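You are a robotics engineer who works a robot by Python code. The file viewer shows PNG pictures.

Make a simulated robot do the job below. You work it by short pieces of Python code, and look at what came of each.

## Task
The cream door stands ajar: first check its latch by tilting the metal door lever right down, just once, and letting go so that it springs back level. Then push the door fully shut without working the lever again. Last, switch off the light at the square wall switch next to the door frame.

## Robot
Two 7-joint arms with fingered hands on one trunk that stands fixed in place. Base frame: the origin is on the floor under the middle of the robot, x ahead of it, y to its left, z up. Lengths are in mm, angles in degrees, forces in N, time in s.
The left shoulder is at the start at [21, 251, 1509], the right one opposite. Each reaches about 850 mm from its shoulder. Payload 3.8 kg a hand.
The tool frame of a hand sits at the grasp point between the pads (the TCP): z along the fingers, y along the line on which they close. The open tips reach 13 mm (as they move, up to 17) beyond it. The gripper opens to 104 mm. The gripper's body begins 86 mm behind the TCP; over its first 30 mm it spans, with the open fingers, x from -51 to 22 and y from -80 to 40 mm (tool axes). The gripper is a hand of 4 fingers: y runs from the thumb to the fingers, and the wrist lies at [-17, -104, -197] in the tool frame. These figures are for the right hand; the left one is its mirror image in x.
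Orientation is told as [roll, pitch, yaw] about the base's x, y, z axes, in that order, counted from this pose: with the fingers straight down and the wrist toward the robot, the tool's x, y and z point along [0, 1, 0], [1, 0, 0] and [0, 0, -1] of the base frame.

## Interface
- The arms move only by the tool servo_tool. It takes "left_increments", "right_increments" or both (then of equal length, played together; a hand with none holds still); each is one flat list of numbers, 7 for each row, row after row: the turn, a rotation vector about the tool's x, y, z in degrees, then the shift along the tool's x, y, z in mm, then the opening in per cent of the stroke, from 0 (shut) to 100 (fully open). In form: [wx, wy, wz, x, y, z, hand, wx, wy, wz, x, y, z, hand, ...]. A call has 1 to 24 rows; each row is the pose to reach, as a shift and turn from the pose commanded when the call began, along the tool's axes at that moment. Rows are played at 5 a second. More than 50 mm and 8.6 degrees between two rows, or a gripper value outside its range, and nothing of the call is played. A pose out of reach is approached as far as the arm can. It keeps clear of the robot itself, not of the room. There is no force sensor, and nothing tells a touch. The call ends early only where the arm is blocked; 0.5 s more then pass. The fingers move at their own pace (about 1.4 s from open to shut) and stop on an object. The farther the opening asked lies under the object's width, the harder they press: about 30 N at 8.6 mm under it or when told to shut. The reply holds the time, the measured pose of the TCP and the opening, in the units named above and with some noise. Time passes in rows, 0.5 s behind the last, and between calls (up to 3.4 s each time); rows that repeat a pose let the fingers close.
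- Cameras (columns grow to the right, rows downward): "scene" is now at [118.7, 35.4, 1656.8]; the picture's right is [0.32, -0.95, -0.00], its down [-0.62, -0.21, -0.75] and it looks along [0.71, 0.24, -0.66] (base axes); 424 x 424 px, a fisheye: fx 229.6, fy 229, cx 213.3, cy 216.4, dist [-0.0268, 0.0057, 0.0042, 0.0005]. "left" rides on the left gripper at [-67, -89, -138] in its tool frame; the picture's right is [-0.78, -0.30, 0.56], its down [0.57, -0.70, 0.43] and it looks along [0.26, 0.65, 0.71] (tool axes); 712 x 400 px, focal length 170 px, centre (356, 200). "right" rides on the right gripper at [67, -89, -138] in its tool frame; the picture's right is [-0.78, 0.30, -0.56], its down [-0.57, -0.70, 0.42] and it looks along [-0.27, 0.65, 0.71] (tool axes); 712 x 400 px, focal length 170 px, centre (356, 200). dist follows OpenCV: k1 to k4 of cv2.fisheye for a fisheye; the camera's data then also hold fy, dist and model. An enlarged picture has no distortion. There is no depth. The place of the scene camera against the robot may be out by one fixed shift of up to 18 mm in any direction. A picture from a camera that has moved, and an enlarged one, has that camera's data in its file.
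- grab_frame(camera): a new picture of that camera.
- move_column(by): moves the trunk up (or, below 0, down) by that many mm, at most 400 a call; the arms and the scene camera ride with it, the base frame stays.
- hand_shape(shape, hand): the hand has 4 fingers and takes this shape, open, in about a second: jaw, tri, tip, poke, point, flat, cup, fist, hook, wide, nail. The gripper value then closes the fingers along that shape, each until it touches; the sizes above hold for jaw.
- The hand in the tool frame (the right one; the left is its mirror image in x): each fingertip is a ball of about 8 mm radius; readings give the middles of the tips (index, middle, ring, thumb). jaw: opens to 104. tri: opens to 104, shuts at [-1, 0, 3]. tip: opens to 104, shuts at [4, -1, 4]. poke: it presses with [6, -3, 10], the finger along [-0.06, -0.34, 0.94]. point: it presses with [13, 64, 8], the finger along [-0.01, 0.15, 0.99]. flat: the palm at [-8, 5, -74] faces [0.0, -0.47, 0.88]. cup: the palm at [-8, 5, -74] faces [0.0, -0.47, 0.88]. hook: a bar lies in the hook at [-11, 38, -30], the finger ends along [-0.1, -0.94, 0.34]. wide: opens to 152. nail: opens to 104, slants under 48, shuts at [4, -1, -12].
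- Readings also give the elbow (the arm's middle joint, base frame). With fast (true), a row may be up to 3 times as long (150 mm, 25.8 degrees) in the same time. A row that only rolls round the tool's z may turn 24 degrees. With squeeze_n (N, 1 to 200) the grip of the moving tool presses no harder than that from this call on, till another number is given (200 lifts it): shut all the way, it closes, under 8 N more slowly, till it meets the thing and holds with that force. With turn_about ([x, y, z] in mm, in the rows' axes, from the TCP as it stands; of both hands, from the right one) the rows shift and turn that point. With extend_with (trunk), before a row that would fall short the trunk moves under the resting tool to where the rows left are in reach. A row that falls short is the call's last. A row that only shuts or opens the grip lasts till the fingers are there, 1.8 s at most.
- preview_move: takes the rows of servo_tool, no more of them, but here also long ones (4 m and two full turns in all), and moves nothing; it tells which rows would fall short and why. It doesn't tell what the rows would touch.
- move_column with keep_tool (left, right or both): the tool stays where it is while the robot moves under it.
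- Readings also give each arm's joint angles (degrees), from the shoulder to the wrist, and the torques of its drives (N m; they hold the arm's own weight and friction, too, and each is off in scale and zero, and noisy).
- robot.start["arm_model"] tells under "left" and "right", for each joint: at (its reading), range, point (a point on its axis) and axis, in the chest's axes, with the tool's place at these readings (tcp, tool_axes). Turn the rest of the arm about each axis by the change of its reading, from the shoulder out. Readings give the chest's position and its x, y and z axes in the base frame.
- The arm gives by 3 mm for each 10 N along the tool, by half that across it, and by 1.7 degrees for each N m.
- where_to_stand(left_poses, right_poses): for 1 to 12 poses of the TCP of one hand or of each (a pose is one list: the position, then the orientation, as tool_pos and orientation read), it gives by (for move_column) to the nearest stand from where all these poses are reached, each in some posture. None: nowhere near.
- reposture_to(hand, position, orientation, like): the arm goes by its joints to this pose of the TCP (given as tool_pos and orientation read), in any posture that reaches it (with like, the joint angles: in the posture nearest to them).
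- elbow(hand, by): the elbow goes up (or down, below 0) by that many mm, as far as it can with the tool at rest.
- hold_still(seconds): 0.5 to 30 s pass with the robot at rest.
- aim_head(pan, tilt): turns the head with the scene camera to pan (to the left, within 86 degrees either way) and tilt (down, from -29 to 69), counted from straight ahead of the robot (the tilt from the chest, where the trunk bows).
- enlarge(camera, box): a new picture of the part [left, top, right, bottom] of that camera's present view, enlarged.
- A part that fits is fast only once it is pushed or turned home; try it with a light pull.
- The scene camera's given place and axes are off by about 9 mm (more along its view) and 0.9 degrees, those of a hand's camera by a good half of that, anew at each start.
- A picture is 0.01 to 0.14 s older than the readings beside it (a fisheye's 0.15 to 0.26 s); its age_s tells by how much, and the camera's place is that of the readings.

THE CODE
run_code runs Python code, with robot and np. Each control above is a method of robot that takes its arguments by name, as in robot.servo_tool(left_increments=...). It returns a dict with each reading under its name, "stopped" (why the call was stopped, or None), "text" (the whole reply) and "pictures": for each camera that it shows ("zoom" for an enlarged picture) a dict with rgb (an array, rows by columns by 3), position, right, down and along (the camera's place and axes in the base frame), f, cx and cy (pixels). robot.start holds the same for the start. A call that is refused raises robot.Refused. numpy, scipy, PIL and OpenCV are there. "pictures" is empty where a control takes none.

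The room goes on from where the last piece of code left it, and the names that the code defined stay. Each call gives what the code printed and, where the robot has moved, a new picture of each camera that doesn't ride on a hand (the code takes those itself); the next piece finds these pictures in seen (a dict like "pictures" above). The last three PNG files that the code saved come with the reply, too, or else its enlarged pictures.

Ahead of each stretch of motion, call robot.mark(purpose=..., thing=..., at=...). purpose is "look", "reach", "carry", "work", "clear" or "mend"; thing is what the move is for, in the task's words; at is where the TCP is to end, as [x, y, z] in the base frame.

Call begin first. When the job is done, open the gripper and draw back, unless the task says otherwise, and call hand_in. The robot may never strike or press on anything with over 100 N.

Request:
begin()

```text
The code runs in /workdir/runs/start0.
clock: 0.0
left_tool_pos: [584.9, 251.7, 1282.2]
left_orientation: [0.0, 0.1, 0.0]
left_finger_gap: 103.5
left_shape: jaw
left_fingertips: [[-11.6, 58.7, 3.2], [11.5, 59.8, 3.7], [34.3, 60.1, 0.3], [-0.5, -59.8, 1.2]]
left_joint angles: [44.9, 24.4, -22.4, 96.7, 25.5, -94.2, 23.2]
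left_joint torques: [19.74, 2.62, 3.88, 5.19, -0.26, 1.03, 0.07]
left_elbow: [248.9, 372.7, 1316.8]
right_tool_pos: [548.2, 61.2, 1326.0]
right_orientation: [0.0, 0.1, -0.1]
right_finger_gap: 103.5
right_shape: jaw
right_fingertips: [[11.8, 58.1, 2.7], [-11.5, 60.0, 4.4], [-35.2, 58.9, 0.1], [-0.3, -59.6, 0.9]]
right_joint angles: [83.1, 2.5, -77.8, 80.7, -135.0, 90.4, -106.9]
right_joint torques: [17.45, -0.09, 7.3, 1.32, -0.43, -0.53, -0.25]
right_elbow: [343.8, -234.4, 1475.6]
trunk travel left (down, up): [-659.0, 97.0]
chest position: [6.0, 1.0, 1509.7]
chest axes: [[1.0, 0.0004, -0.0054], [-0.0004, 1.0, -0.0009], [0.0054, 0.0009, 1.0]]
head pan, tilt: [18.4, 40.9]
at 0 s; pictures: scene
```

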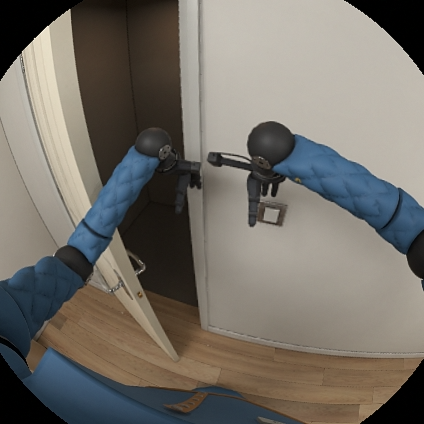

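```python
import json
from PIL import Image
print(robot.start.keys())
print(robot.start['arm_model'])
for k,v in robot.start['pictures'].items():
    print(k,{a:b for a,b in v.items() if a!='rgb'})
L=robot.grab_frame(camera='left');R=robot.grab_frame(camera='right')
print(L['text'])
for nm,r in (('left',L),('right',R)):
    p=r['pictures'][nm]
    print({a:b for a,b in p.items() if a!='rgb'})
    Image.fromarray(p['rgb']).resize((1424,800),Image.LANCZOS).save(f'{nm}0.png')
Image.fromarray(robot.start['pictures']['scene']['rgb']).resize((1272,1272),Image.LANCZOS).save('scene0.png')
```

```text
dict_keys(['stopped', 'text', 'clock', 'left_tool_pos', 'left_orientation', 'left_finger_gap', 'left_shape', 'left_fingertips', 'left_joint angles', 'left_joint torques', 'left_elbow', 'right_tool_pos', 'right_orientation', 'right_finger_gap', 'right_shape', 'right_fingertips', 'right_joint angles', 'right_joint torques', 'right_elbow', 'trunk travel left (down, up)', 'chest position', 'chest axes', 'head pan, tilt', 'pictures', 'arm_model'])
{'left': {'at': [44.87, 24.37, -22.38, 96.73, 25.45, -94.19, 23.18], 'range': [[-66.0, 170.0], [-23.0, 147.0], [-147.0, 147.0], [2.0, 144.0], [-164.0, 164.0], [-115.0, 115.0], [-172.0, 172.0]], 'point': [[15.0, 180.3, 1.0], [15.0, 249.3, 1.1], [77.3, 289.3, -61.1], [245.5, 372.3, -190.2], [332.1, 345.7, -148.6], [470.4, 266.1, -24.2], [503.9, 266.2, -67.8]], 'axis': [[0.0, -1.0, -0.0009], [0.7063, -0.0006, 0.7079], [-0.6448, -0.4132, 0.643], [0.0012, -0.8418, -0.5398], [-0.6835, 0.3933, -0.615], [-0.3127, -0.919, -0.2403], [-0.6079, -0.0008, 0.794]], 'slides': [False, False, False, False, False, False, False], 'tcp': [576.4, 249.5, -219.9], 'tool_axes': [[0.0001, 1.0, 0.0011], [1.0, -0.0001, 0.0077], [0.0077, 0.001, -1.0]]}, 'right': {'at': [83.06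, 2.55, -77.84, 80.75, -134.96, 90.4, -106.93], 'range': [[-66.0, 170.0], [-23.0, 147.0], [-147.0, 147.0], [2.0, 144.0], [-164.0, 164.0], [-115.0, 115.0], [-172.0, 172.0]], 'point': [[15.0, -183.0, 0.7], [15.0, -252.0, 0.6], [110.9, -256.3, -10.7], [336.8, -237.4, -31.2], [387.0, -152.2, -18.1], [432.9, 41.4, 19.0], [466.3, 41.4, -24.6]], 'axis': [[0.0, -1.0, -0.0009], [-0.1175, 0.0009, -0.9931], [0.9921, -0.0443, -0.1174], [0.1056, -0.2113, 0.9717], [0.2265, 0.9566, 0.1834], [-0.7597, 0.2913, -0.5814], [0.608, 0.001, -0.794]], 'slides': [False, False, False, False, False, False, False], 'tcp': [538.8, 58.4, -176.7], 'tool_axes': [[-0.0005, 1.0, 0.0009], [1.0, 0.0005, 0.0077], [0.0077, 0.0009, -1.0]]}}
scene {'position': array([ 118.7,   35.4, 1656.8]), 'right': array([ 3.155e-01, -9.489e-01, -2.000e-04]), 'down': array([-0.6241, -0.2074, -0.7533]), 'along': array([ 0.7148,  0.2378, -0.6577]), 'f': 229.6, 'cx': 213.3, 'cy': 216.4, 'fy': 229.0, 'dist': array([-0.0268,  0.0057,  0.0042,  0.0005]), 'model': 'fisheye', 'age_s': 0.191}
right {'position': array([ 460.1,  129.1, 1463.4]), 'right': array([ 0.2965, -0.775 ,  0.5582]), 'down': array([-0.7016, -0.5733, -0.4231]), 'along': array([ 0.6479, -0.2662, -0.7137]), 'f': 169.6, 'cx': 356.0, 'cy': 200.0, 'age_s': 0.028}
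left {'position': array([ 495.4,  184.8, 1421.1]), 'right': array([-0.2976, -0.7759, -0.5562]), 'down': array([-0.7017,  0.5729, -0.4236]), 'along': array([ 0.6473,  0.2642, -0.7149]), 'f': 169.6, 'cx': 356.0, 'cy': 200.0, 'age_s': 0.041}
taken
{'position': array([ 495.4,  184.8, 1421.1]), 'right': array([-0.2976, -0.7759, -0.5562]), 'down': array([-0.7017,  0.5729, -0.4236]), 'along': array([ 0.6473,  0.2642, -0.7149]), 'f': 169.6, 'cx': 356.0, 'cy': 200.0, 'age_s': 0.041}
{'position': array([ 460.1,  129.1, 1463.4]), 'right': array([ 0.2965, -0.775 ,  0.5582]), 'down': array([-0.7016, -0.5733, -0.4231]), 'along': array([ 0.6479, -0.2662, -0.7137]), 'f': 169.6, 'cx': 356.0, 'cy': 200.0, 'age_s': 0.028}
at 0 s; pictures: left0.png, right0.png, scene0.png
```

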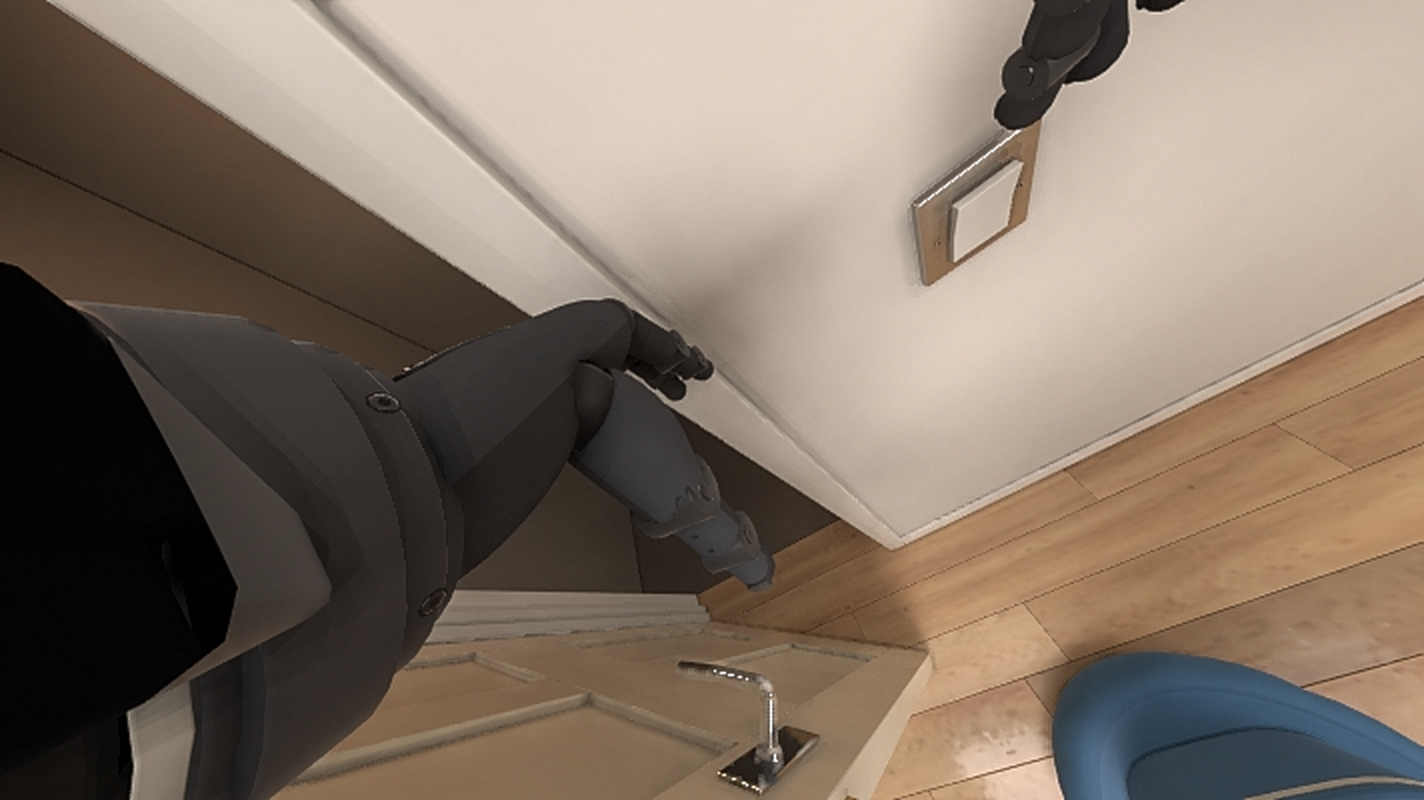

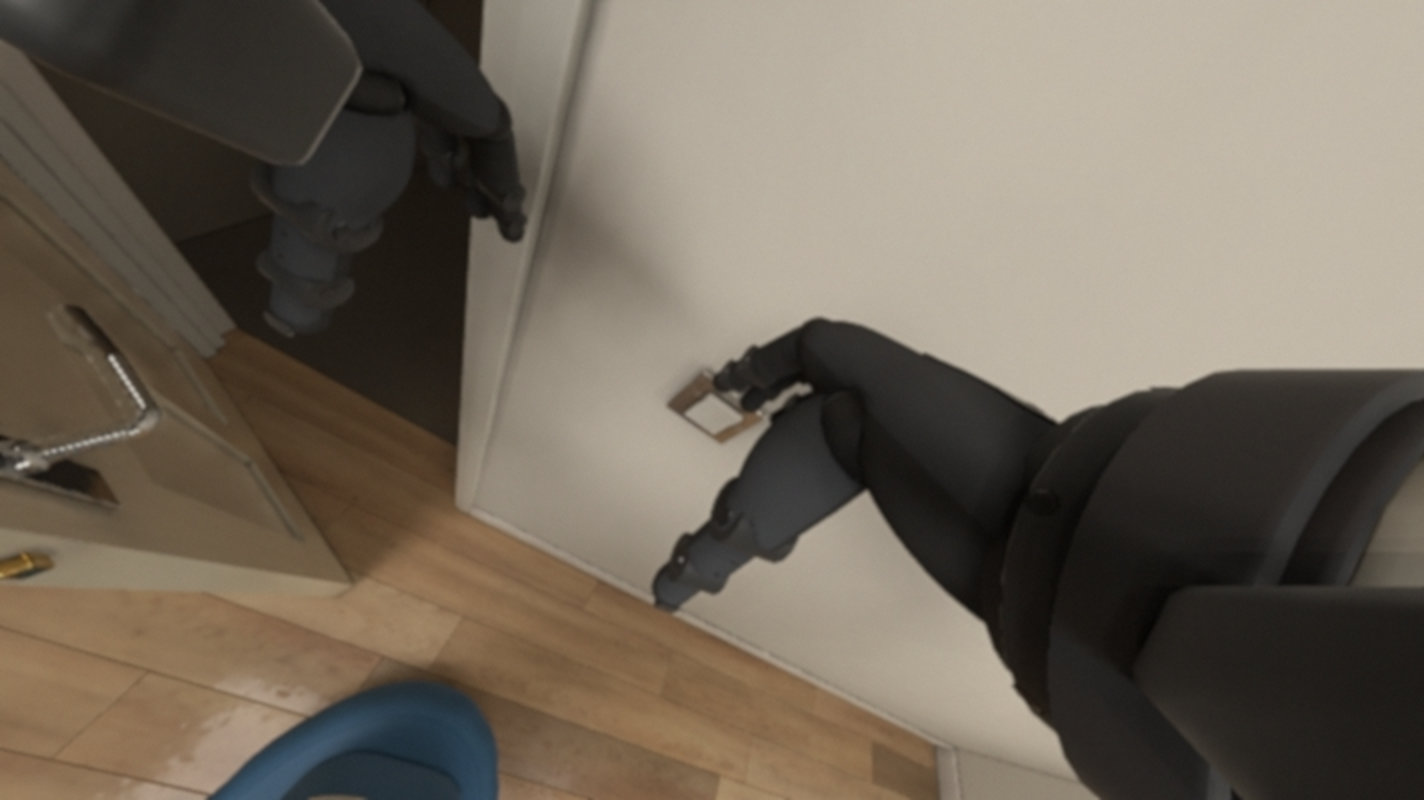

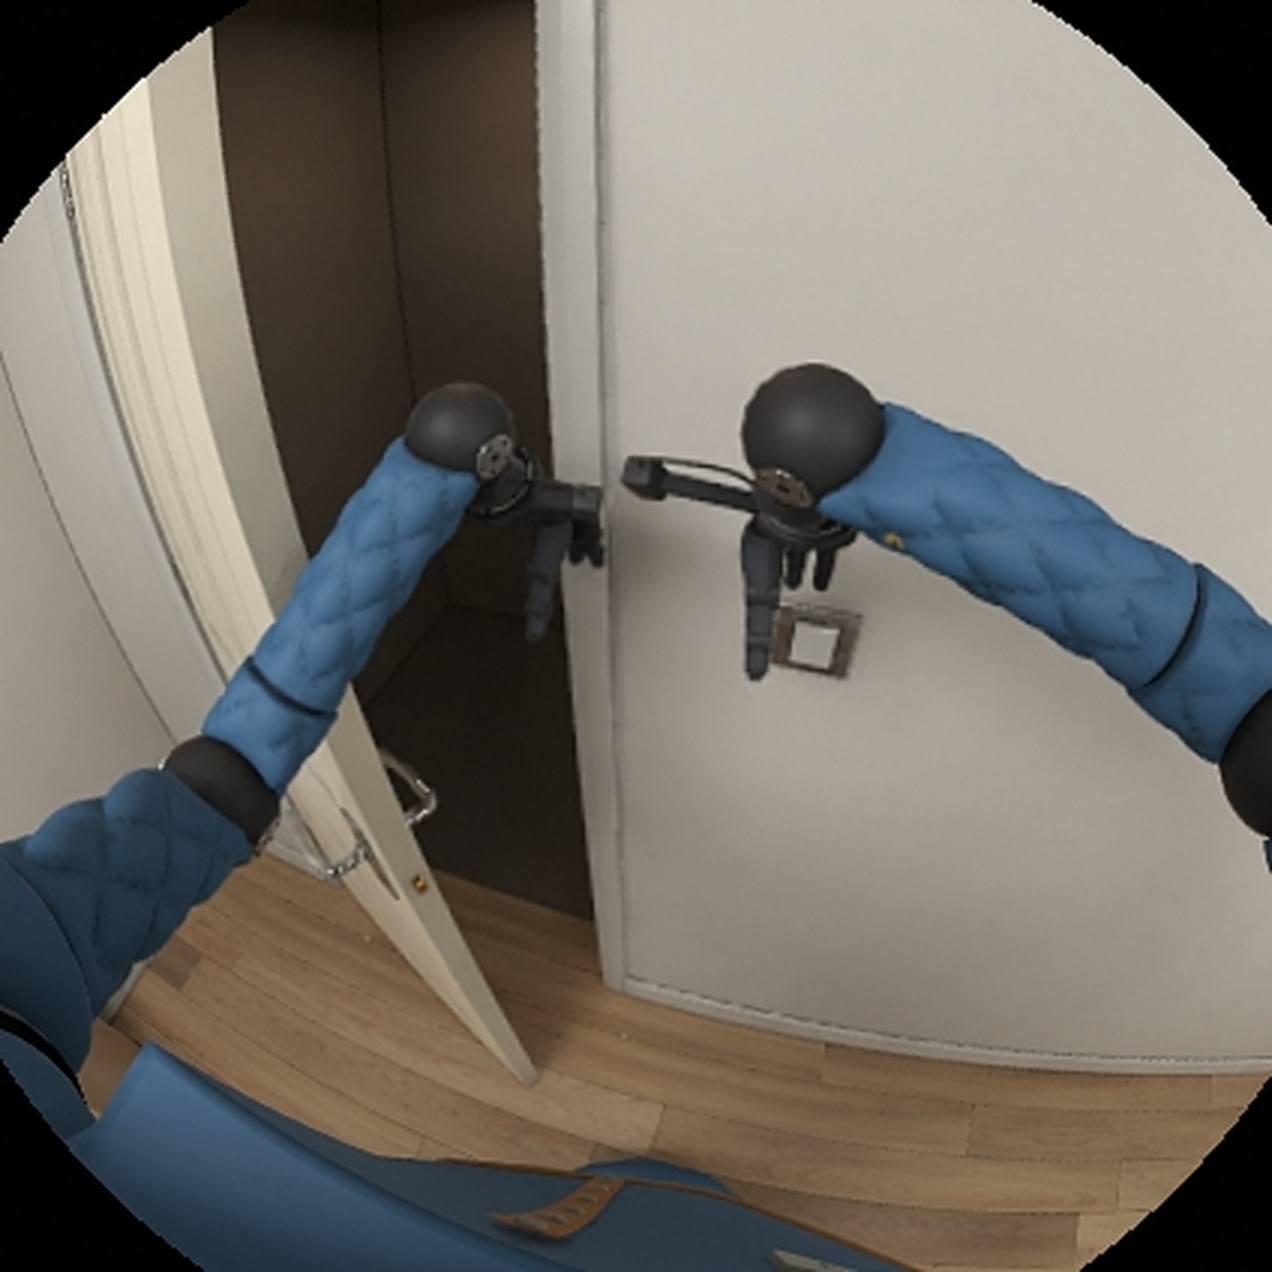

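```python
import cv2
from scipy.spatial.transform import Rotation as Rot
def ray(p,u,v):
    if p.get('model')=='fisheye':
        K=np.array([[p['f'],0,p['cx']],[0,p['fy'],p['cy']],[0,0,1.]])
        xd=(u-p['cx'])/p['f']; yd=(v-p['cy'])/p['fy']
        rd=np.hypot(xd,yd); th=rd; k=p['dist']
        for _ in range(30):
            f=th*(1+k[0]*th**2+k[1]*th**4+k[2]*th**6+k[3]*th**8)-rd
            df=1+3*k[0]*th**2+5*k[1]*th**4+7*k[2]*th**6+9*k[3]*th**8
            th-=f/df
        d=np.array([np.sin(th)*xd/rd,np.sin(th)*yd/rd,np.cos(th)])
    else:
        d=np.array([(u-p['cx'])/p['f'],(v-p['cy'])/p.get('fy',p['f']),1.])
    w=d[0]*np.array(p['right'])+d[1]*np.array(p['down'])+d[2]*np.array(p['along'])
    return np.array(p['position'],float),w/np.linalg.norm(w)
def proj(p,X):
    d=np.array(X,float)-p['position']
    c=np.array([d@p['right'],d@p['down'],d@p['along']])
    if p.get('model')=='fisheye':
        r=np.hypot(c[0],c[1]); th=np.arctan2(r,c[2]);k=p['dist']
        td=th*(1+k[0]*th**2+k[1]*th**4+k[2]*th**6+k[3]*th**8)
        return np.array([p['cx']+p['f']*td*c[0]/r,p['cy']+p['fy']*td*c[1]/r])
    return np.array([p['cx']+p['f']*c[0]/c[2],p['cy']+p.get('fy',p['f'])*c[1]/c[2]])
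def tri(*rs):
    A=np.zeros((3,3));b=np.zeros(3)
    for o,d in rs:
        M=np.eye(3)-np.outer(d,d);A+=M;b+=M@o
    X=np.linalg.solve(A,b)
    return X.round(1),[round(float(np.linalg.norm(np.cross(X-o,d))),1) for o,d in rs]
def onpl(r,ax,val):
    o,d=r;return (o+d*(val-o[ax])/d[ax]).round(1)
def onplane(r,n,P):
    o,d=r;return (o+d*((np.array(P)-o)@n)/(d@n)).round(1)
S0=robot.start['pictures']['scene'];L0=L['pictures']['left'];R0=R['pictures']['right']
def zoom(cam,box,name):
    r=robot.enlarge(camera=cam,box=box);p=r['pictures']['zoom']
    Image.fromarray(p['rgb']).save(name+'.png');print(name,p['rgb'].shape,p['f'],p['cx'],p['cy']);return p
zs=zoom('scene',[85,235,165,315],'zs')
zl=zoom('left',[320,300,480,400],'zl')
zr=zoom('right',[0,130,170,310],'zr')
print('door bottom',onpl(ray(S0,530/3,1085/3),2,0),onpl(ray(S0,541/3,1075/3),2,0),onpl(ray(L0,932/2,655/2),2,0),onpl(ray(R0,353/2,583/2),2,0))
print('frame bottom',onpl(ray(S0,606/3,987/3),2,0),onpl(ray(S0,624/3,992/3),2,0),onpl(ray(L0,890/2,549/2),2,0),onpl(ray(R0,457/2,508/2),2,0))
print('skirt',onpl(ray(S0,1000/3,1062/3),2,0),onpl(ray(L0,1420/2,293/2),2,0),onpl(ray(R0,935/2,747/2),2,0))
print('hinge side',onpl(ray(L0,712/2,622/2),2,0),onpl(ray(L0,700/2,597/2),2,0),onpl(ray(R0,210/2,358/2),2,0),onpl(ray(R0,236/2,328/2),2,0))
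print('switch',tri(ray(S0,815/3,645/3),ray(L0,987/2,213/2),ray(R0,714/2,414/2)))
```

```text
zs (424, 424, 3) 899.1 616.6 -63.2
zl (400, 712, 3) 678.5 180.0 -400.0
zr (400, 712, 3) 377.0 791.1 155.6
door bottom [367.9 388.7   0. ] [402.1 374.3   0. ] [420.7 380.2   0. ] [417.7 362.8   0. ]
frame bottom [680.1 311.    0. ] [681.6 264.3   0. ] [713.3 314.3   0. ] [692.8 283.6   0. ]
skirt [ 699.7 -728.1    0. ] [  697.3 -1068.1     0. ] [  694.9 -2428.      0. ]
hinge side [ 764.8 1100.3    0. ] [ 873.3 1127.5    0. ] [ 751.3 1065.5    0. ] [ 856.  1109.8   -0. ]
switch (array([ 677.2,   27.8, 1205.6]), [3.9, 1.1, 3.1])
at 0 s; pictures: zs.png, zl.png, zr.png
```

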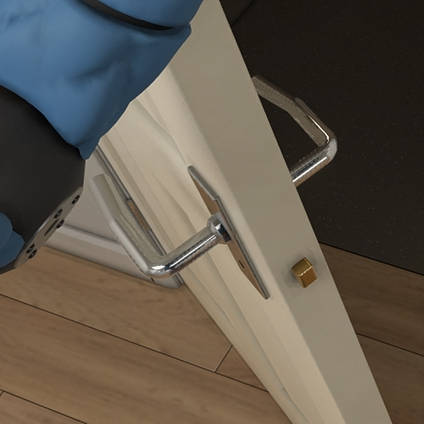

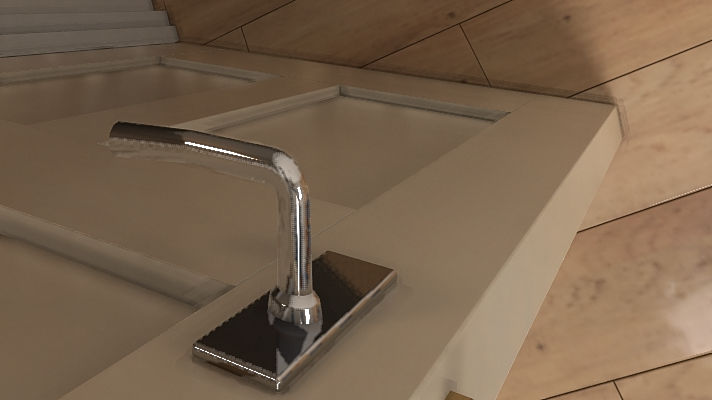

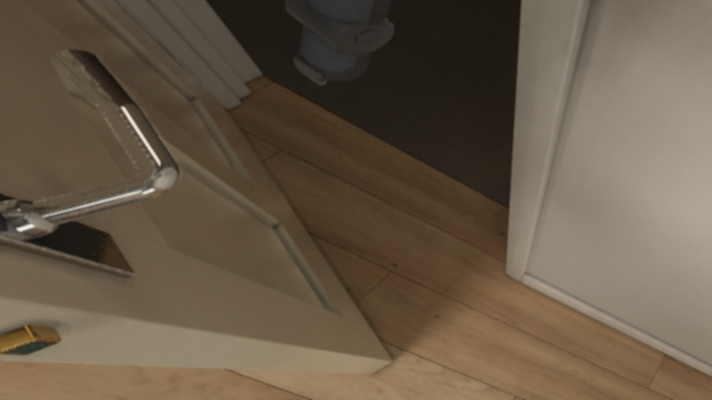

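```python
def zoom(cam,box,name,sc=2):
    r=robot.enlarge(camera=cam,box=box);p=r['pictures']['zoom']
    im=Image.fromarray(p['rgb']); im=im.resize((im.width*sc,im.height*sc),Image.LANCZOS); im.save(name+'.png');print(name,p['rgb'].shape,p['f'],p['cx'],p['cy']);return p
def rz(p,u,v,sc=2): return ray(p,(u+.5)/sc-.5,(v+.5)/sc-.5)
zs=zoom('scene',[92,240,157,305],'zs',3)
zl=zoom('left',[325,322,445,400],'zl')
zr=zoom('right',[0,140,110,300],'zr')
```

```text
zs (424, 424, 3) 1126.3 707.5 -107.0
zl (400, 712, 3) 869.9 207.3 -625.6
zr (400, 712, 3) 424.1 890.0 150.0
at 0 s; pictures: zs.png, zl.png, zr.png
```

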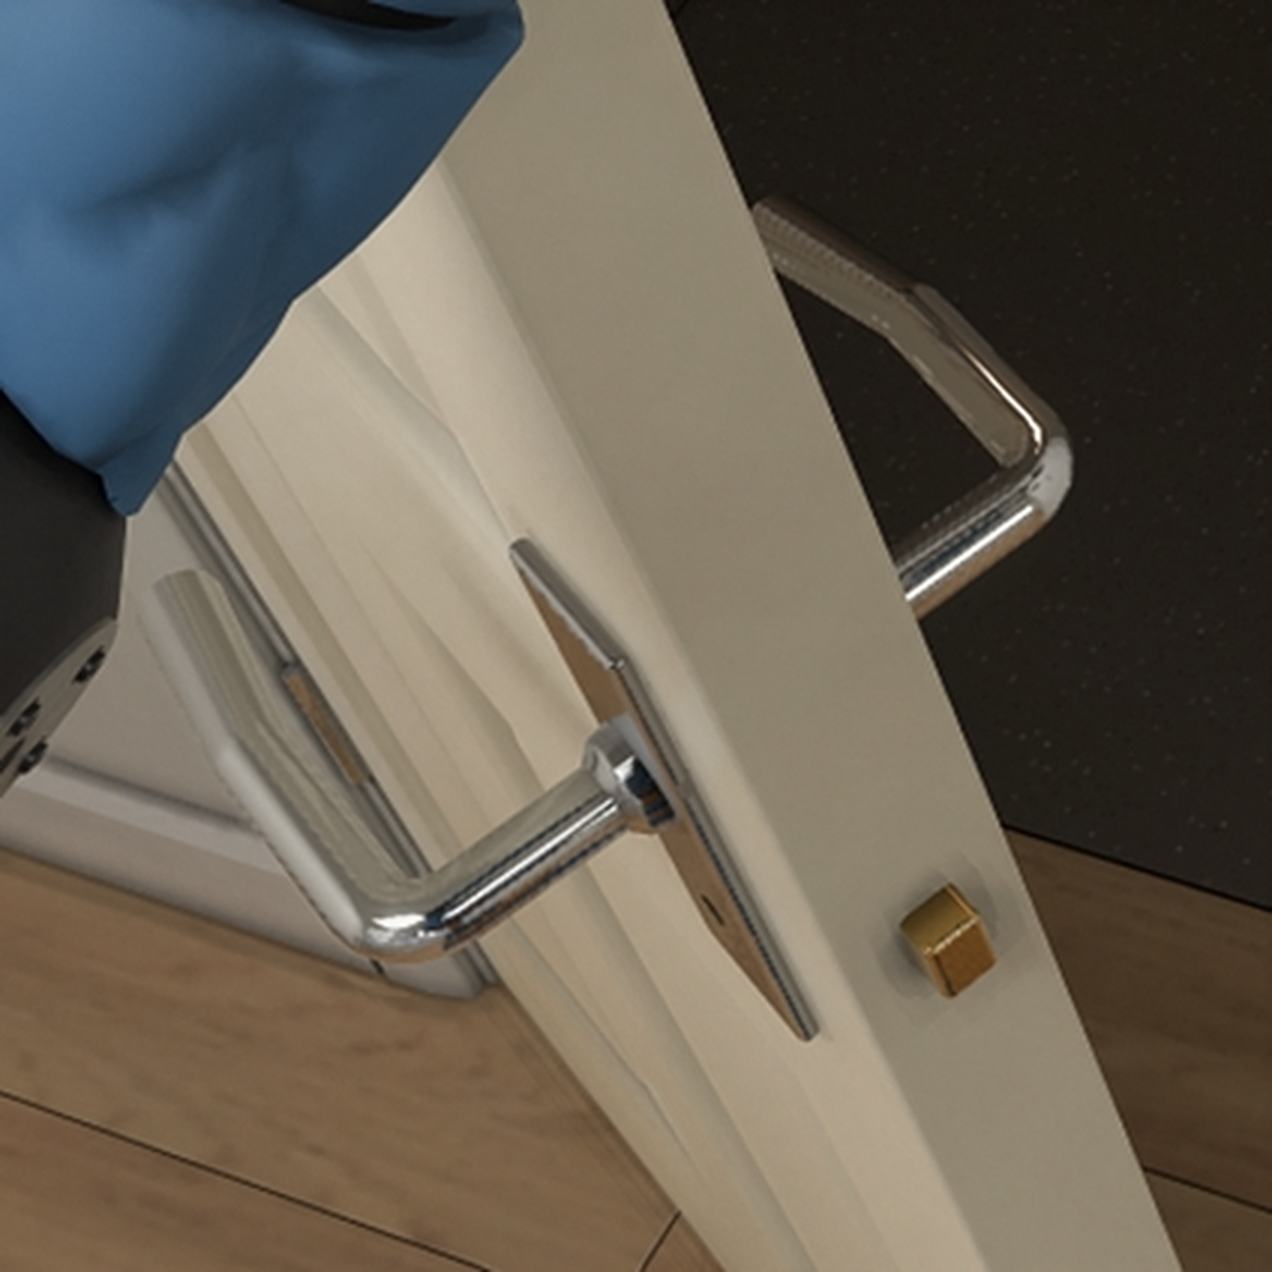

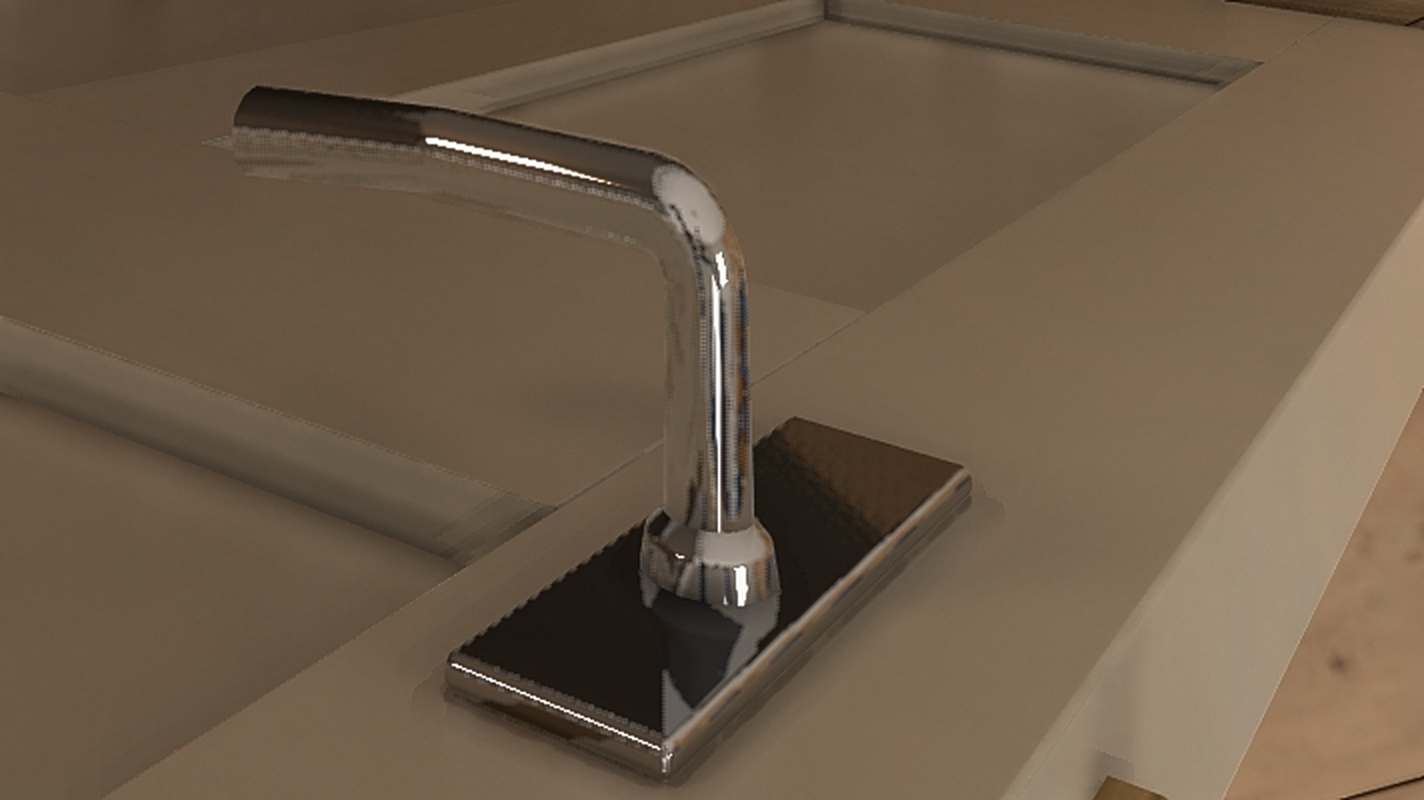

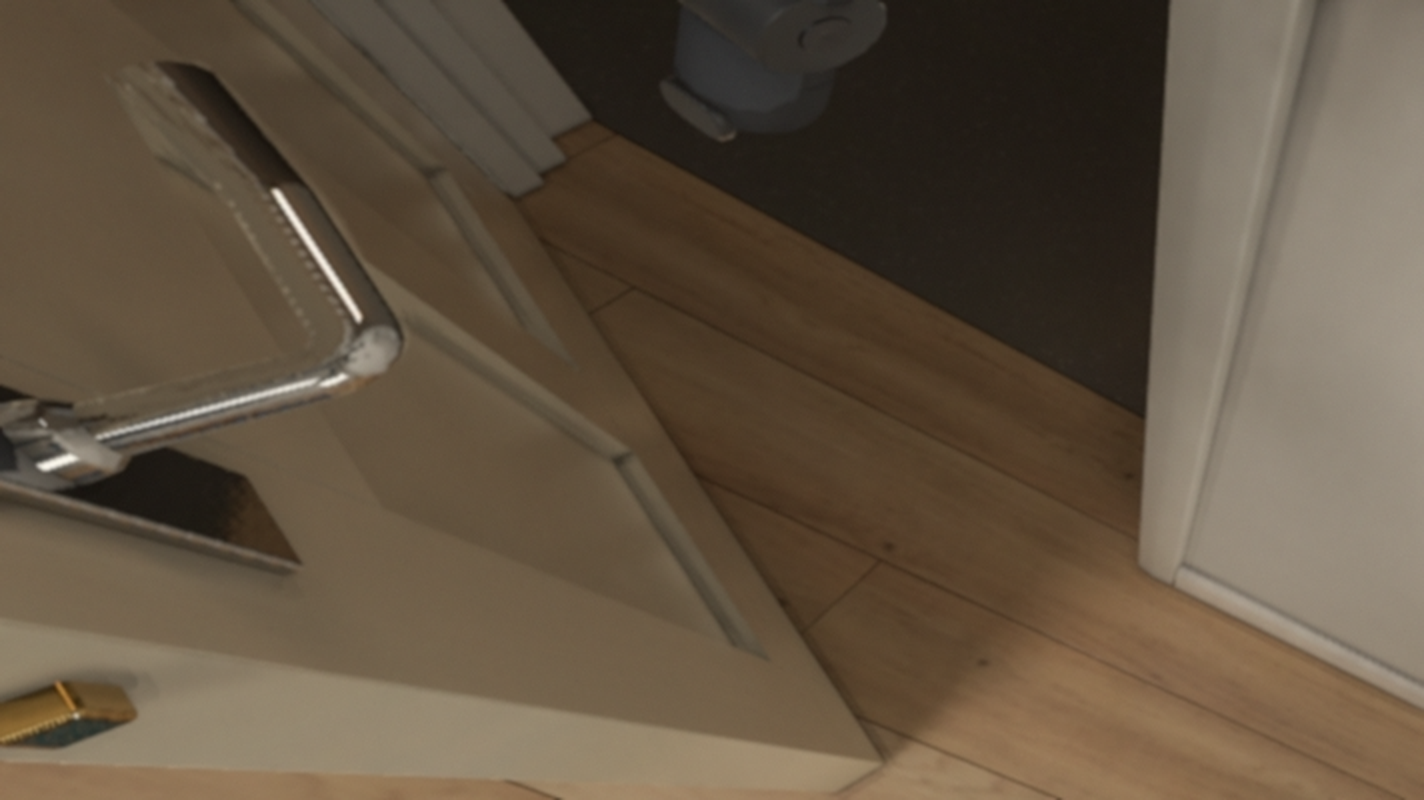

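```python
farC=tri(rz(zs,1035,460,3),rz(zl,690,220),rz(zr,360,345));print('far corner',farC)
farT=tri(rz(zs,765,225,3),rz(zl,243,130),rz(zr,160,75));print('far tip',farT)
farB=tri(rz(zs,905,310,3),rz(zl,425,150),rz(zr,260,195));print('far bend',farB)
print('far root',tri(rz(zl,710,570),rz(zr,60,440)))
print('far plate bottom',tri(rz(zl,965,468),rz(zr,300,565)))
print('far plate bottom2',tri(rz(zl,795,418),rz(zr,245,478)))
print('latch',tri(rz(zs,945,930,3),rz(zr,60,715)))
z=farC[0][2]
for nm,(u,v) in dict(nearC=(392,920),nearT=(178,590),nearB=(250,745),nearRoot=(640,775)).items():
    print(nm,[onpl(rz(zs,u,v,3),2,zz) for zz in (z-10,z,z+10)])
for nm,(u,v) in dict(farC=(1035,460),farT=(765,225),farB=(905,310)).items():
    print(nm,onpl(rz(zs,u,v,3),2,z))
print(onpl(rz(zr,883,762),2,8),onpl(rz(zr,836,792),2,8),onpl(rz(zr,515,200),2,8))
print('frame',onpl(rz(zr,1140,565),2,0),onpl(rz(zr,1175,585),2,0),onpl(rz(zr,1424,715),2,0))
print('hinge jamb',[onpl(rz(zr,u,v),2,0) for u,v in ((515,198),(545,185),(565,160),(594,120))])
```

```text
far corner (array([495.7, 424.8, 983.3]), [10.3, 4.3, 7.2])
far tip (array([545.8, 545.3, 967.9]), [6.6, 4.3, 9.3])
far bend (array([524.7, 483.8, 982.3]), [7.6, 4.2, 8.8])
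far root (array([438.8, 489.8, 896.2]), [1.9, 1.9])
far plate bottom (array([426.2, 475. , 770.7]), [0.4, 0.4])
far plate bottom2 (array([444.8, 548.1, 718.3]), [1.1, 1.1])
latch (array([388.9, 382.3, 977. ]), [9.1, 9.1])
nearC [array([355.9, 509.5, 973.3]), array([352.4, 502.6, 983.3]), array([348.9, 495.7, 993.3])]
nearT [array([408.7, 613.9, 973.3]), array([404.4, 605.5, 983.3]), array([400.2, 597. , 993.3])]
nearB [array([380.8, 568.9, 973.3]), array([376.9, 561.1, 983.3]), array([373.1, 553.3, 993.3])]
nearRoot [array([402.2, 480.5, 973.3]), array([398.1, 474. , 983.3]), array([393.9, 467.5, 993.3])]
farC [498.6 436.8 983.3]
farT [539.9 541.8 983.3]
farB [527.7 492.2 983.3]
[415.  358.5   8. ] [378.3 372.7   8. ] [ 740.8 1060.9    8. ]
frame [697.1 291.1   0. ] [694.5 239.7   0. ] [ 688.7 -150.4    0. ]
hinge jamb [array([ 744.2, 1067.9,    0. ]), array([ 770.4, 1066.1,    0. ]), array([ 804. , 1081.4,    0. ]), array([ 858.6, 1108.4,    0. ])]
at 0 s; pictures: none, as the robot has not moved
```

```python
zsw_s=zoom('scene',[240,185,300,245],'zsw_s',3)
zsw_l=zoom('left',[430,55,550,150],'zsw_l')
zsw_r=zoom('right',[300,170,420,235],'zsw_r')
```

```text
zsw_s (424, 424, 3) 1491.9 -174.8 221.7
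zsw_l (400, 712, 3) 714.2 -208.2 610.5
zsw_r (400, 712, 3) 1006.5 332.3 185.2
at 0 s; pictures: zsw_s.png, zsw_l.png, zsw_r.png
```

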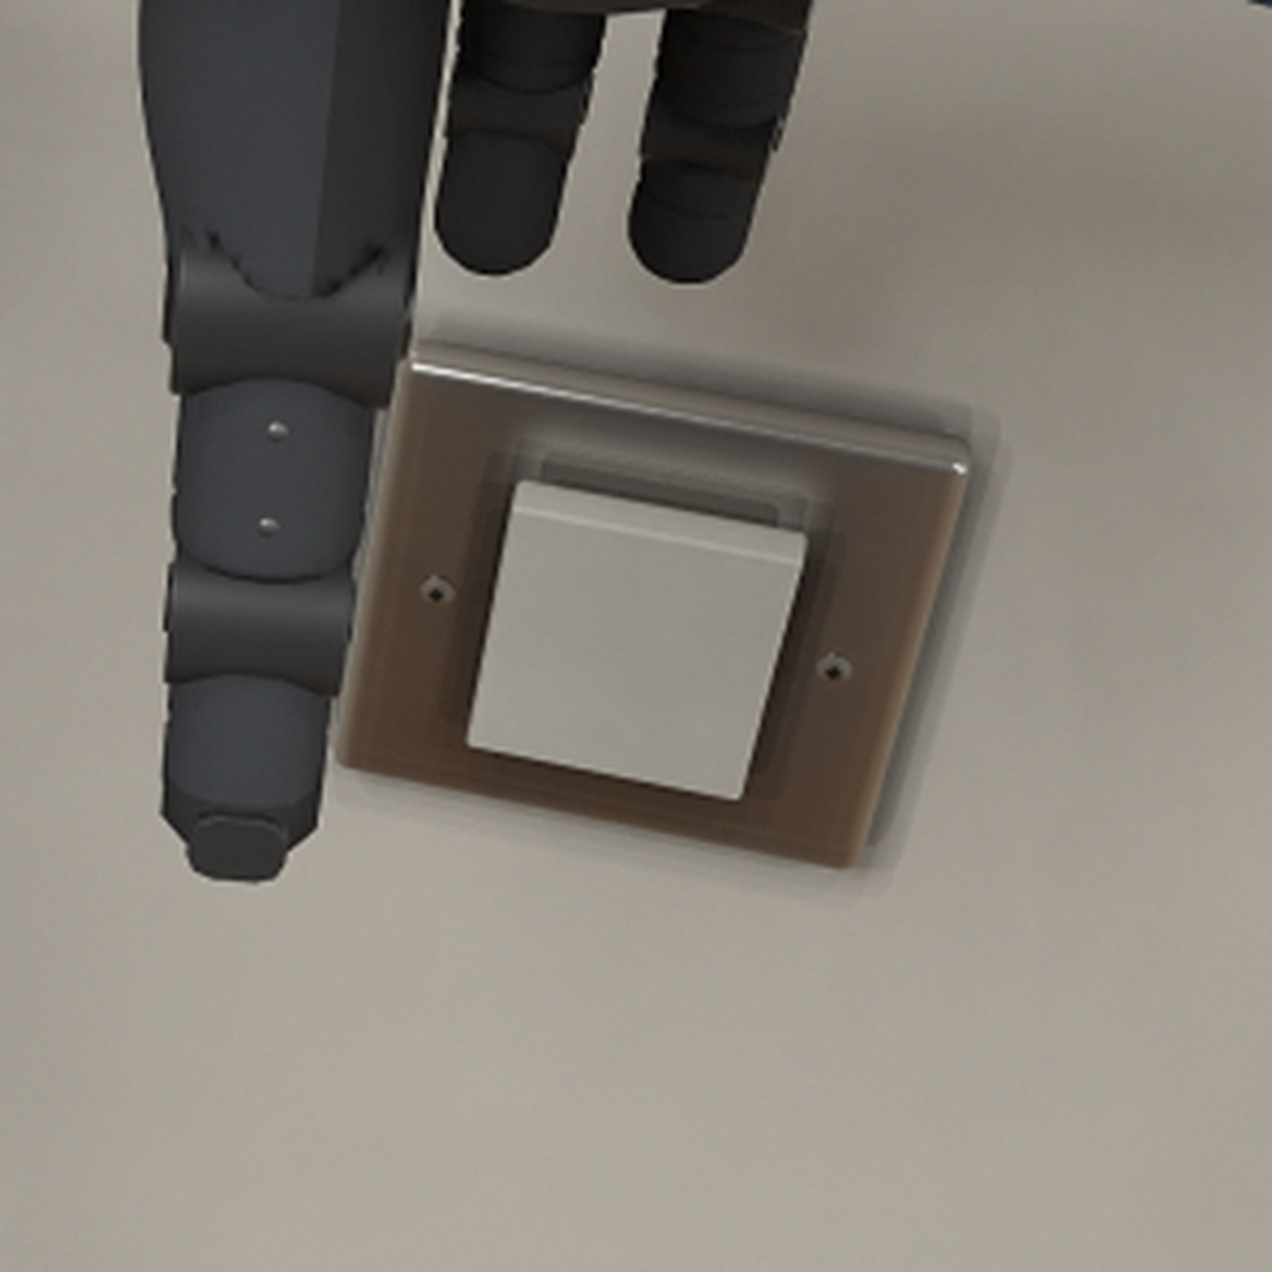

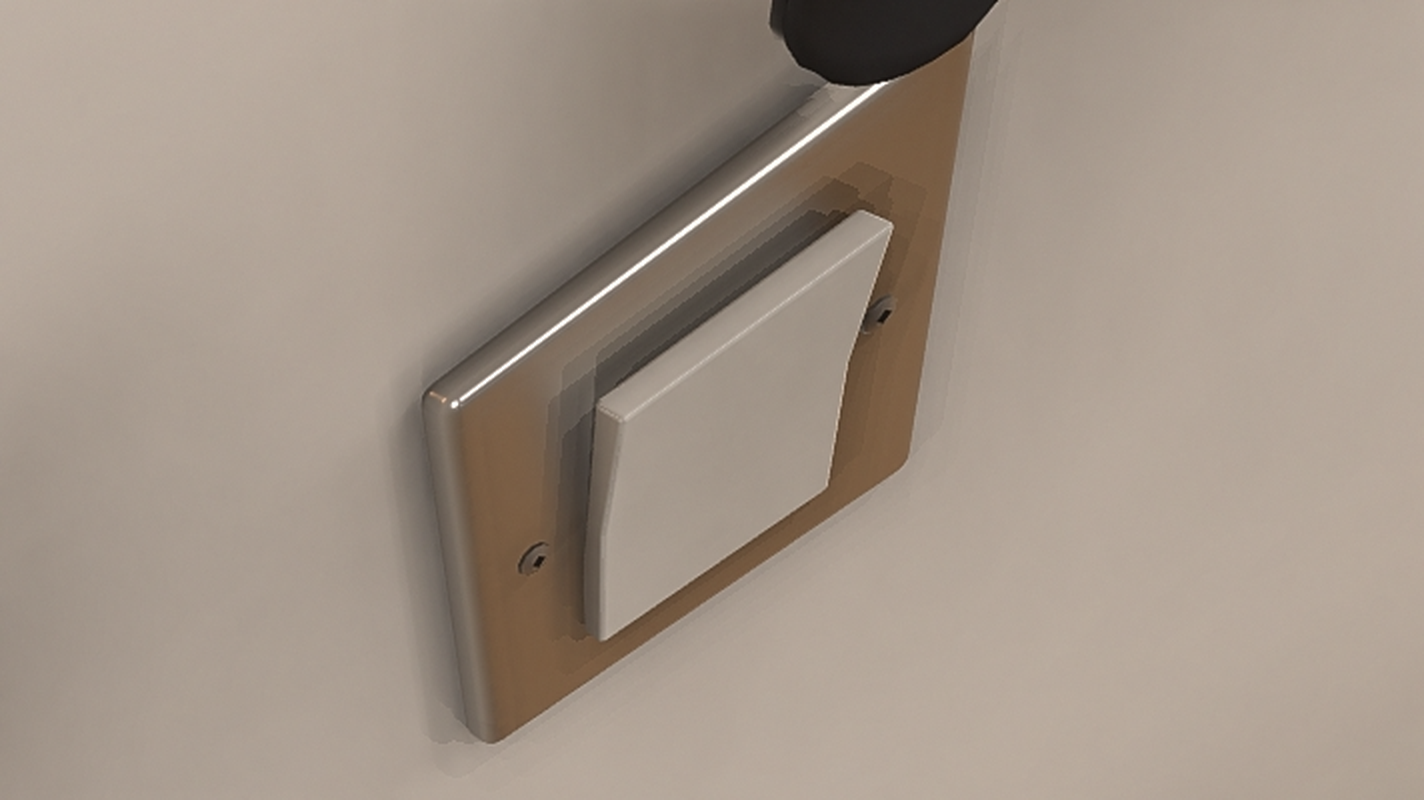

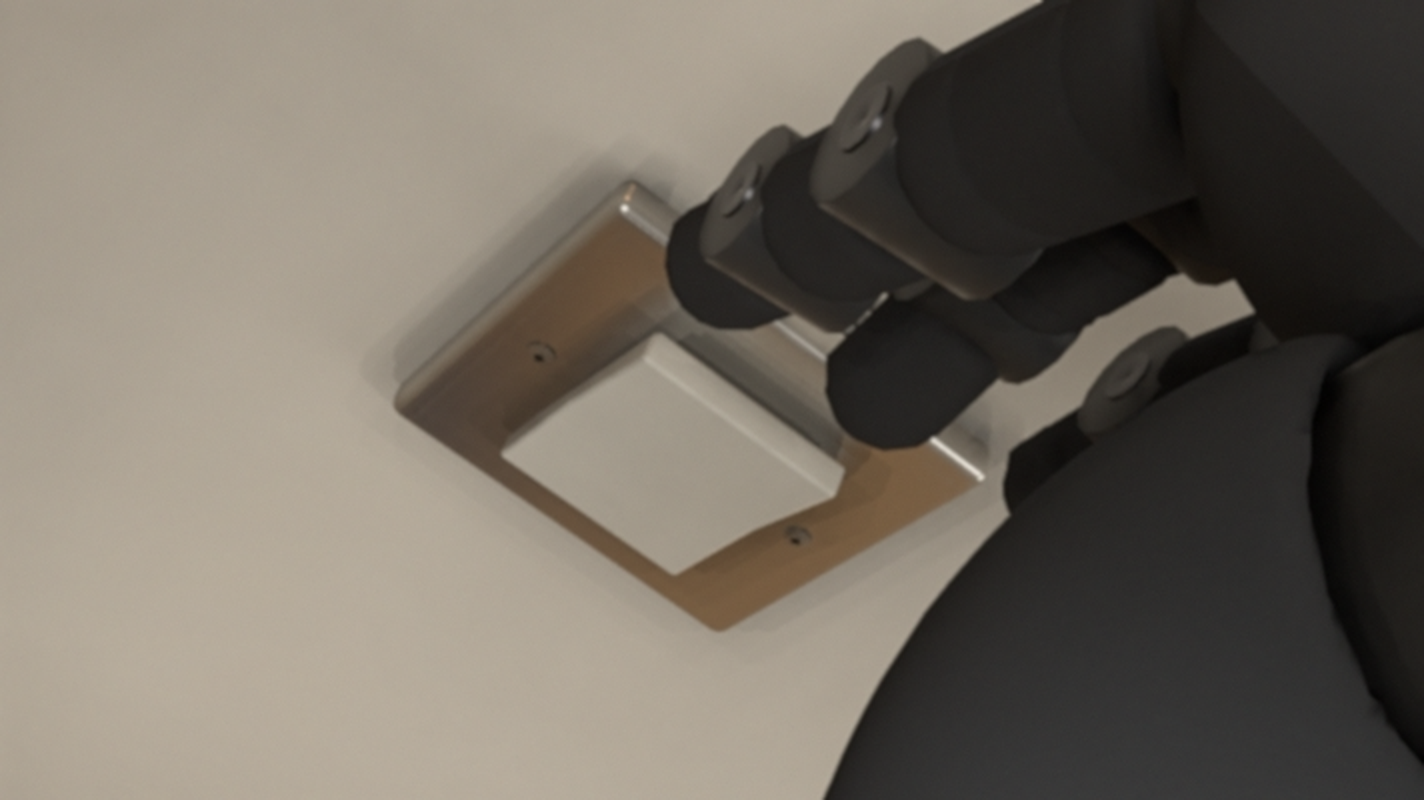

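```python
from scipy.optimize import least_squares
BASE={}
def reg(z,parent): BASE[id(z)]=parent
# observation: (cam, parent picture (pose), ray dir in parent's camera axes)
def camR(p): 
    M=np.array([p['right'],p['down'],p['along']],float).T
    U,_,Vt=np.linalg.svd(M);return U@Vt
OBS=[]
def ob(name,cam,parent,r,sig=0.12):
    OBS.append((name,cam,np.array(parent['position'],float),camR(parent),camR(parent).T@r[1],np.radians(sig)))
def S(name,z,u,v,sc=3,sig=.1,par=None): ob(name,'s',par or S0,rz(z,u,v,sc),sig)
def Lo(name,z,u,v,sc=2,sig=.12,par=None): ob(name,'l',par or L0,rz(z,u,v,sc),sig)
def Ro(name,z,u,v,sc=2,sig=.12,par=None): ob(name,'r',par or R0,rz(z,u,v,sc),sig)
for n,s,l,r in [('scrL',(436,591),(536,560),(541,354)),('scrR',(833,669),(881,314),(796,537)),('rTL',(513,514),(622,419),(644,354)),('rTR',(803,565),(892,226),(836,495)),('rBL',(468,743),(604,640),(502,454)),('rBR',(741,799),(828,486),(674,575)),('pBL',(345,765),(497,741),(402,410)),('pBR',(854,866),(907,463),(719,630))]:
    S(n,zsw_s,*s,sig=.05);Lo(n,zsw_l,*l,sig=.08);Ro(n,zsw_r,*r,sig=.08)
S('tipRm',zsw_s,497,215,sig=.15);S('tipRr',zsw_s,688,224,sig=.15)
Ro('tipRm',zsw_r,888,385,sig=.3);Ro('tipRi',zsw_r,730,265,sig=.3)
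S('farC',zs,1032,458,sig=.2);Lo('farC',zl,690,222,sig=.3);Ro('farC',zr,358,348,sig=.3)
S('farT',zs,765,232,sig=.3);Lo('farT',zl,243,132,sig=.3);Ro('farT',zr,165,80,sig=.3)
S('farB',zs,905,310,sig=.2);Lo('farB',zl,425,152,sig=.3);Ro('farB',zr,260,197,sig=.3)
Lo('fpb',zl,966,468);Ro('fpb',zr,300,565)
S('dbF',S0,541,1075,sig=.2);Lo('dbF',L0,927,652,sig=.25);Ro('dbF',zr,883,762)
S('dbN',S0,528,1085,sig=.2);Ro('dbN',zr,836,792,sig=.2)
S('frB',S0,623,992,sig=.2);Lo('frB',L0,899,546,sig=.3);Ro('frB',zr,1175,585)
S('frA',S0,605,986,sig=.2);Lo('frA',L0,890,549,sig=.3);Ro('frA',zr,1140,565)
Lo('hj',L0,698,595,sig=.3);Ro('hj',zr,594,120)
S('thr',S0,594,920,sig=.2)
def tool_R(ori):
    return Rot.from_euler('xyz',ori,degrees=True).as_matrix()@np.array([[0,1,0],[1,0,0],[0,0,-1.]]).T
st=robot.start
def tipw(st,side,i): return np.array(st[side+'_tool_pos'])+tool_R(st[side+'_orientation'])@np.array(st[side+'_fingertips'][i])
KNOWN={'tipRi':tipw(st,'right',0),'tipRm':tipw(st,'right',1),'tipRr':tipw(st,'right',2)}
ZC={'dbF':(8,5),'dbN':(8,5),'frB':(0,2),'frA':(0,2),'hj':(0,2),'thr':(0,2)}
EXTRA=[lambda P:[(P['scrL'][2]-P['scrR'][2])/.3,(P['farC'][2]-P['farT'][2])/2,(P['farC'][2]-P['farB'][2])/2,(P['pBL'][2]-P['pBR'][2])/.5,(P['pBL'][0]-P['scrL'][0])/1,(P['pBR'][0]-P['scrR'][0])/1]]
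SIG={'s':np.array([6,6,9,.6,.6,.6]),'l':np.array([3.5,3.5,5,.35,.35,.35]),'r':np.array([3.5,3.5,5,.35,.35,.35])}
def corr(o,R,e): return o+R@e[:3],R@Rot.from_rotvec(np.radians(e[3:])).as_matrix()
def BA(init={},verbose=True):
    names=sorted({o[0] for o in OBS});P0=[]
    for n in names:
        rs=[(o[2],o[3]@o[4]) for o in OBS if o[0]==n]
        if n in KNOWN:P0.append(KNOWN[n])
        elif n in init:P0.append(init[n])
        elif n in ZC:P0.append(onpl(rs[0],2,ZC[n][0]))
        else:P0.append(tri(*rs)[0])
    def un(x): return {c:x[6*i:6*i+6] for i,c in enumerate('slr')},{n:x[18+3*i:21+3*i] for i,n in enumerate(names)}
    def res(x):
        E,P=un(x);r=[]
        for n,c,o,R,d,s in OBS:
            o2,R2=corr(o,R,E[c]);v=R2.T@(P[n]-o2);v/=np.linalg.norm(v);r+=list((v-d)/s)
        for c in E:r+=list(E[c]/SIG[c])
        for n in KNOWN:
            if n in P:r+=list((P[n]-KNOWN[n])/1.5)
        for n in ZC:
            if n in P:r.append((P[n][2]-ZC[n][0])/ZC[n][1])
        for f_ in EXTRA:r+=f_(P)
        return np.array(r)
    s=least_squares(res,np.r_[np.zeros(18),np.ravel(P0)],loss='soft_l1',f_scale=2)
    E,P=un(s.x);sd=np.sqrt(np.diag(np.linalg.pinv(s.jac.T@s.jac)));_,SD=un(sd)
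    if verbose:
        print('cost',s.cost,len(s.fun));[print(c,E[c].round(2)) for c in E]
        for n in names:print(n,P[n].round(1),SD[n].round(1),[(o[1],round(float(np.linalg.norm(s.fun[3*i:3*i+3])),1)) for i,o in enumerate(OBS) if o[0]==n])
    return E,P
E,P=BA()
def cray(cam,parent,r):
    R=camR(parent);o2,R2=corr(np.array(parent['position'],float),R,E[cam]);return o2,R2@(R.T@r[1])
z=P['farC'][2]
for nm,(u,v) in dict(nearC=(392,920),nearT=(178,590),nearB=(250,745),nearRoot=(640,775)).items():
    print(nm,onpl(cray('s',S0,rz(zs,u,v,3)),2,z))
```

```text
cost 16.985559075407203 198
s [ 5.07  1.32 10.38  0.17  0.75  0.52]
l [-1.48  2.46 -1.94 -0.3   0.49 -0.62]
r [ 1.88  0.36 -1.85  0.11 -0.13  0.56]
dbF [419.4 370.2   7.9] [6.7 7.6 5. ] [('s', 0.7), ('l', 0.5), ('r', 0.2)]
dbN [383.3 385.    8.2] [7.5 8.3 5. ] [('s', 0.2), ('r', 0.2)]
farB [ 518.5  455.5 1017.2] [3.8 6.7 8.4] [('s', 0.5), ('l', 0.2), ('r', 0.5)]
farC [ 491.4  401.6 1016.9] [3.5 5.8 8.4] [('s', 0.9), ('l', 0.8), ('r', 0.1)]
farT [ 534.8  502.1 1016.6] [4.1 7.8 8.6] [('s', 0.8), ('l', 0.6), ('r', 0.5)]
fpb [436.5 396.7 937.5] [ 3.9 11.9 24.1] [('l', 0.4), ('r', 0.4)]
frA [701.5 302.   -0. ] [6.7 7.2 2. ] [('s', 0.4), ('l', 0.2), ('r', 0.1)]
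frB [698.6 253.3  -0. ] [6.8 7.2 2. ] [('s', 0.5), ('l', 2.3), ('r', 1.0)]
hj [ 869.2 1124.4    0. ] [ 9.5 11.1  2. ] [('l', 0.7), ('r', 0.3)]
pBL [ 696.    60.  1149.6] [3.6 1.6 4.1] [('s', 0.4), ('l', 0.7), ('r', 1.1)]
pBR [ 695.8  -21.9 1149.6] [3.6 2.2 4.1] [('s', 1.2), ('l', 0.6), ('r', 0.8)]
rBL [ 691.    41.  1163.5] [3.6 1.7 4. ] [('s', 0.0), ('l', 0.1), ('r', 0.1)]
rBR [ 691.8   -2.5 1162.4] [3.7 2.  4. ] [('s', 0.4), ('l', 0.2), ('r', 0.6)]
rTL [ 685.3   40.8 1216.7] [3.6 1.5 3.4] [('s', 1.2), ('l', 0.7), ('r', 0.4)]
rTR [ 685.5   -2.8 1216.3] [3.5 1.9 3.4] [('s', 0.3), ('l', 0.3), ('r', 0.5)]
scrL [ 695.2   50.1 1189.8] [3.6 1.5 3.6] [('s', 0.8), ('l', 0.4), ('r', 0.3)]
scrR [ 695.   -11.7 1189.7] [3.6 2.  3.6] [('s', 0.4), ('l', 0.5), ('r', 0.4)]
thr [871.9 393.5  -0. ] [10.1 10.1  2. ] [('s', 0.0)]
tipRi [ 606.3   73.1 1323.1] [1.3 1.2 1.3] [('r', 0.1)]
tipRm [ 608.3   49.6 1321.3] [1.3 1.1 1.2] [('s', 0.5), ('r', 0.4)]
tipRr [ 607.1   25.8 1326. ] [1.4 1.2 1.3] [('s', 0.1)]
nearC [ 355.3  467.4 1016.9]
nearT [ 405.7  563.3 1016.9]
nearB [ 379.2  522.  1016.9]
nearRoot [ 397.8  440.  1016.9]
at 0 s; pictures: none, as the robot has not moved
```

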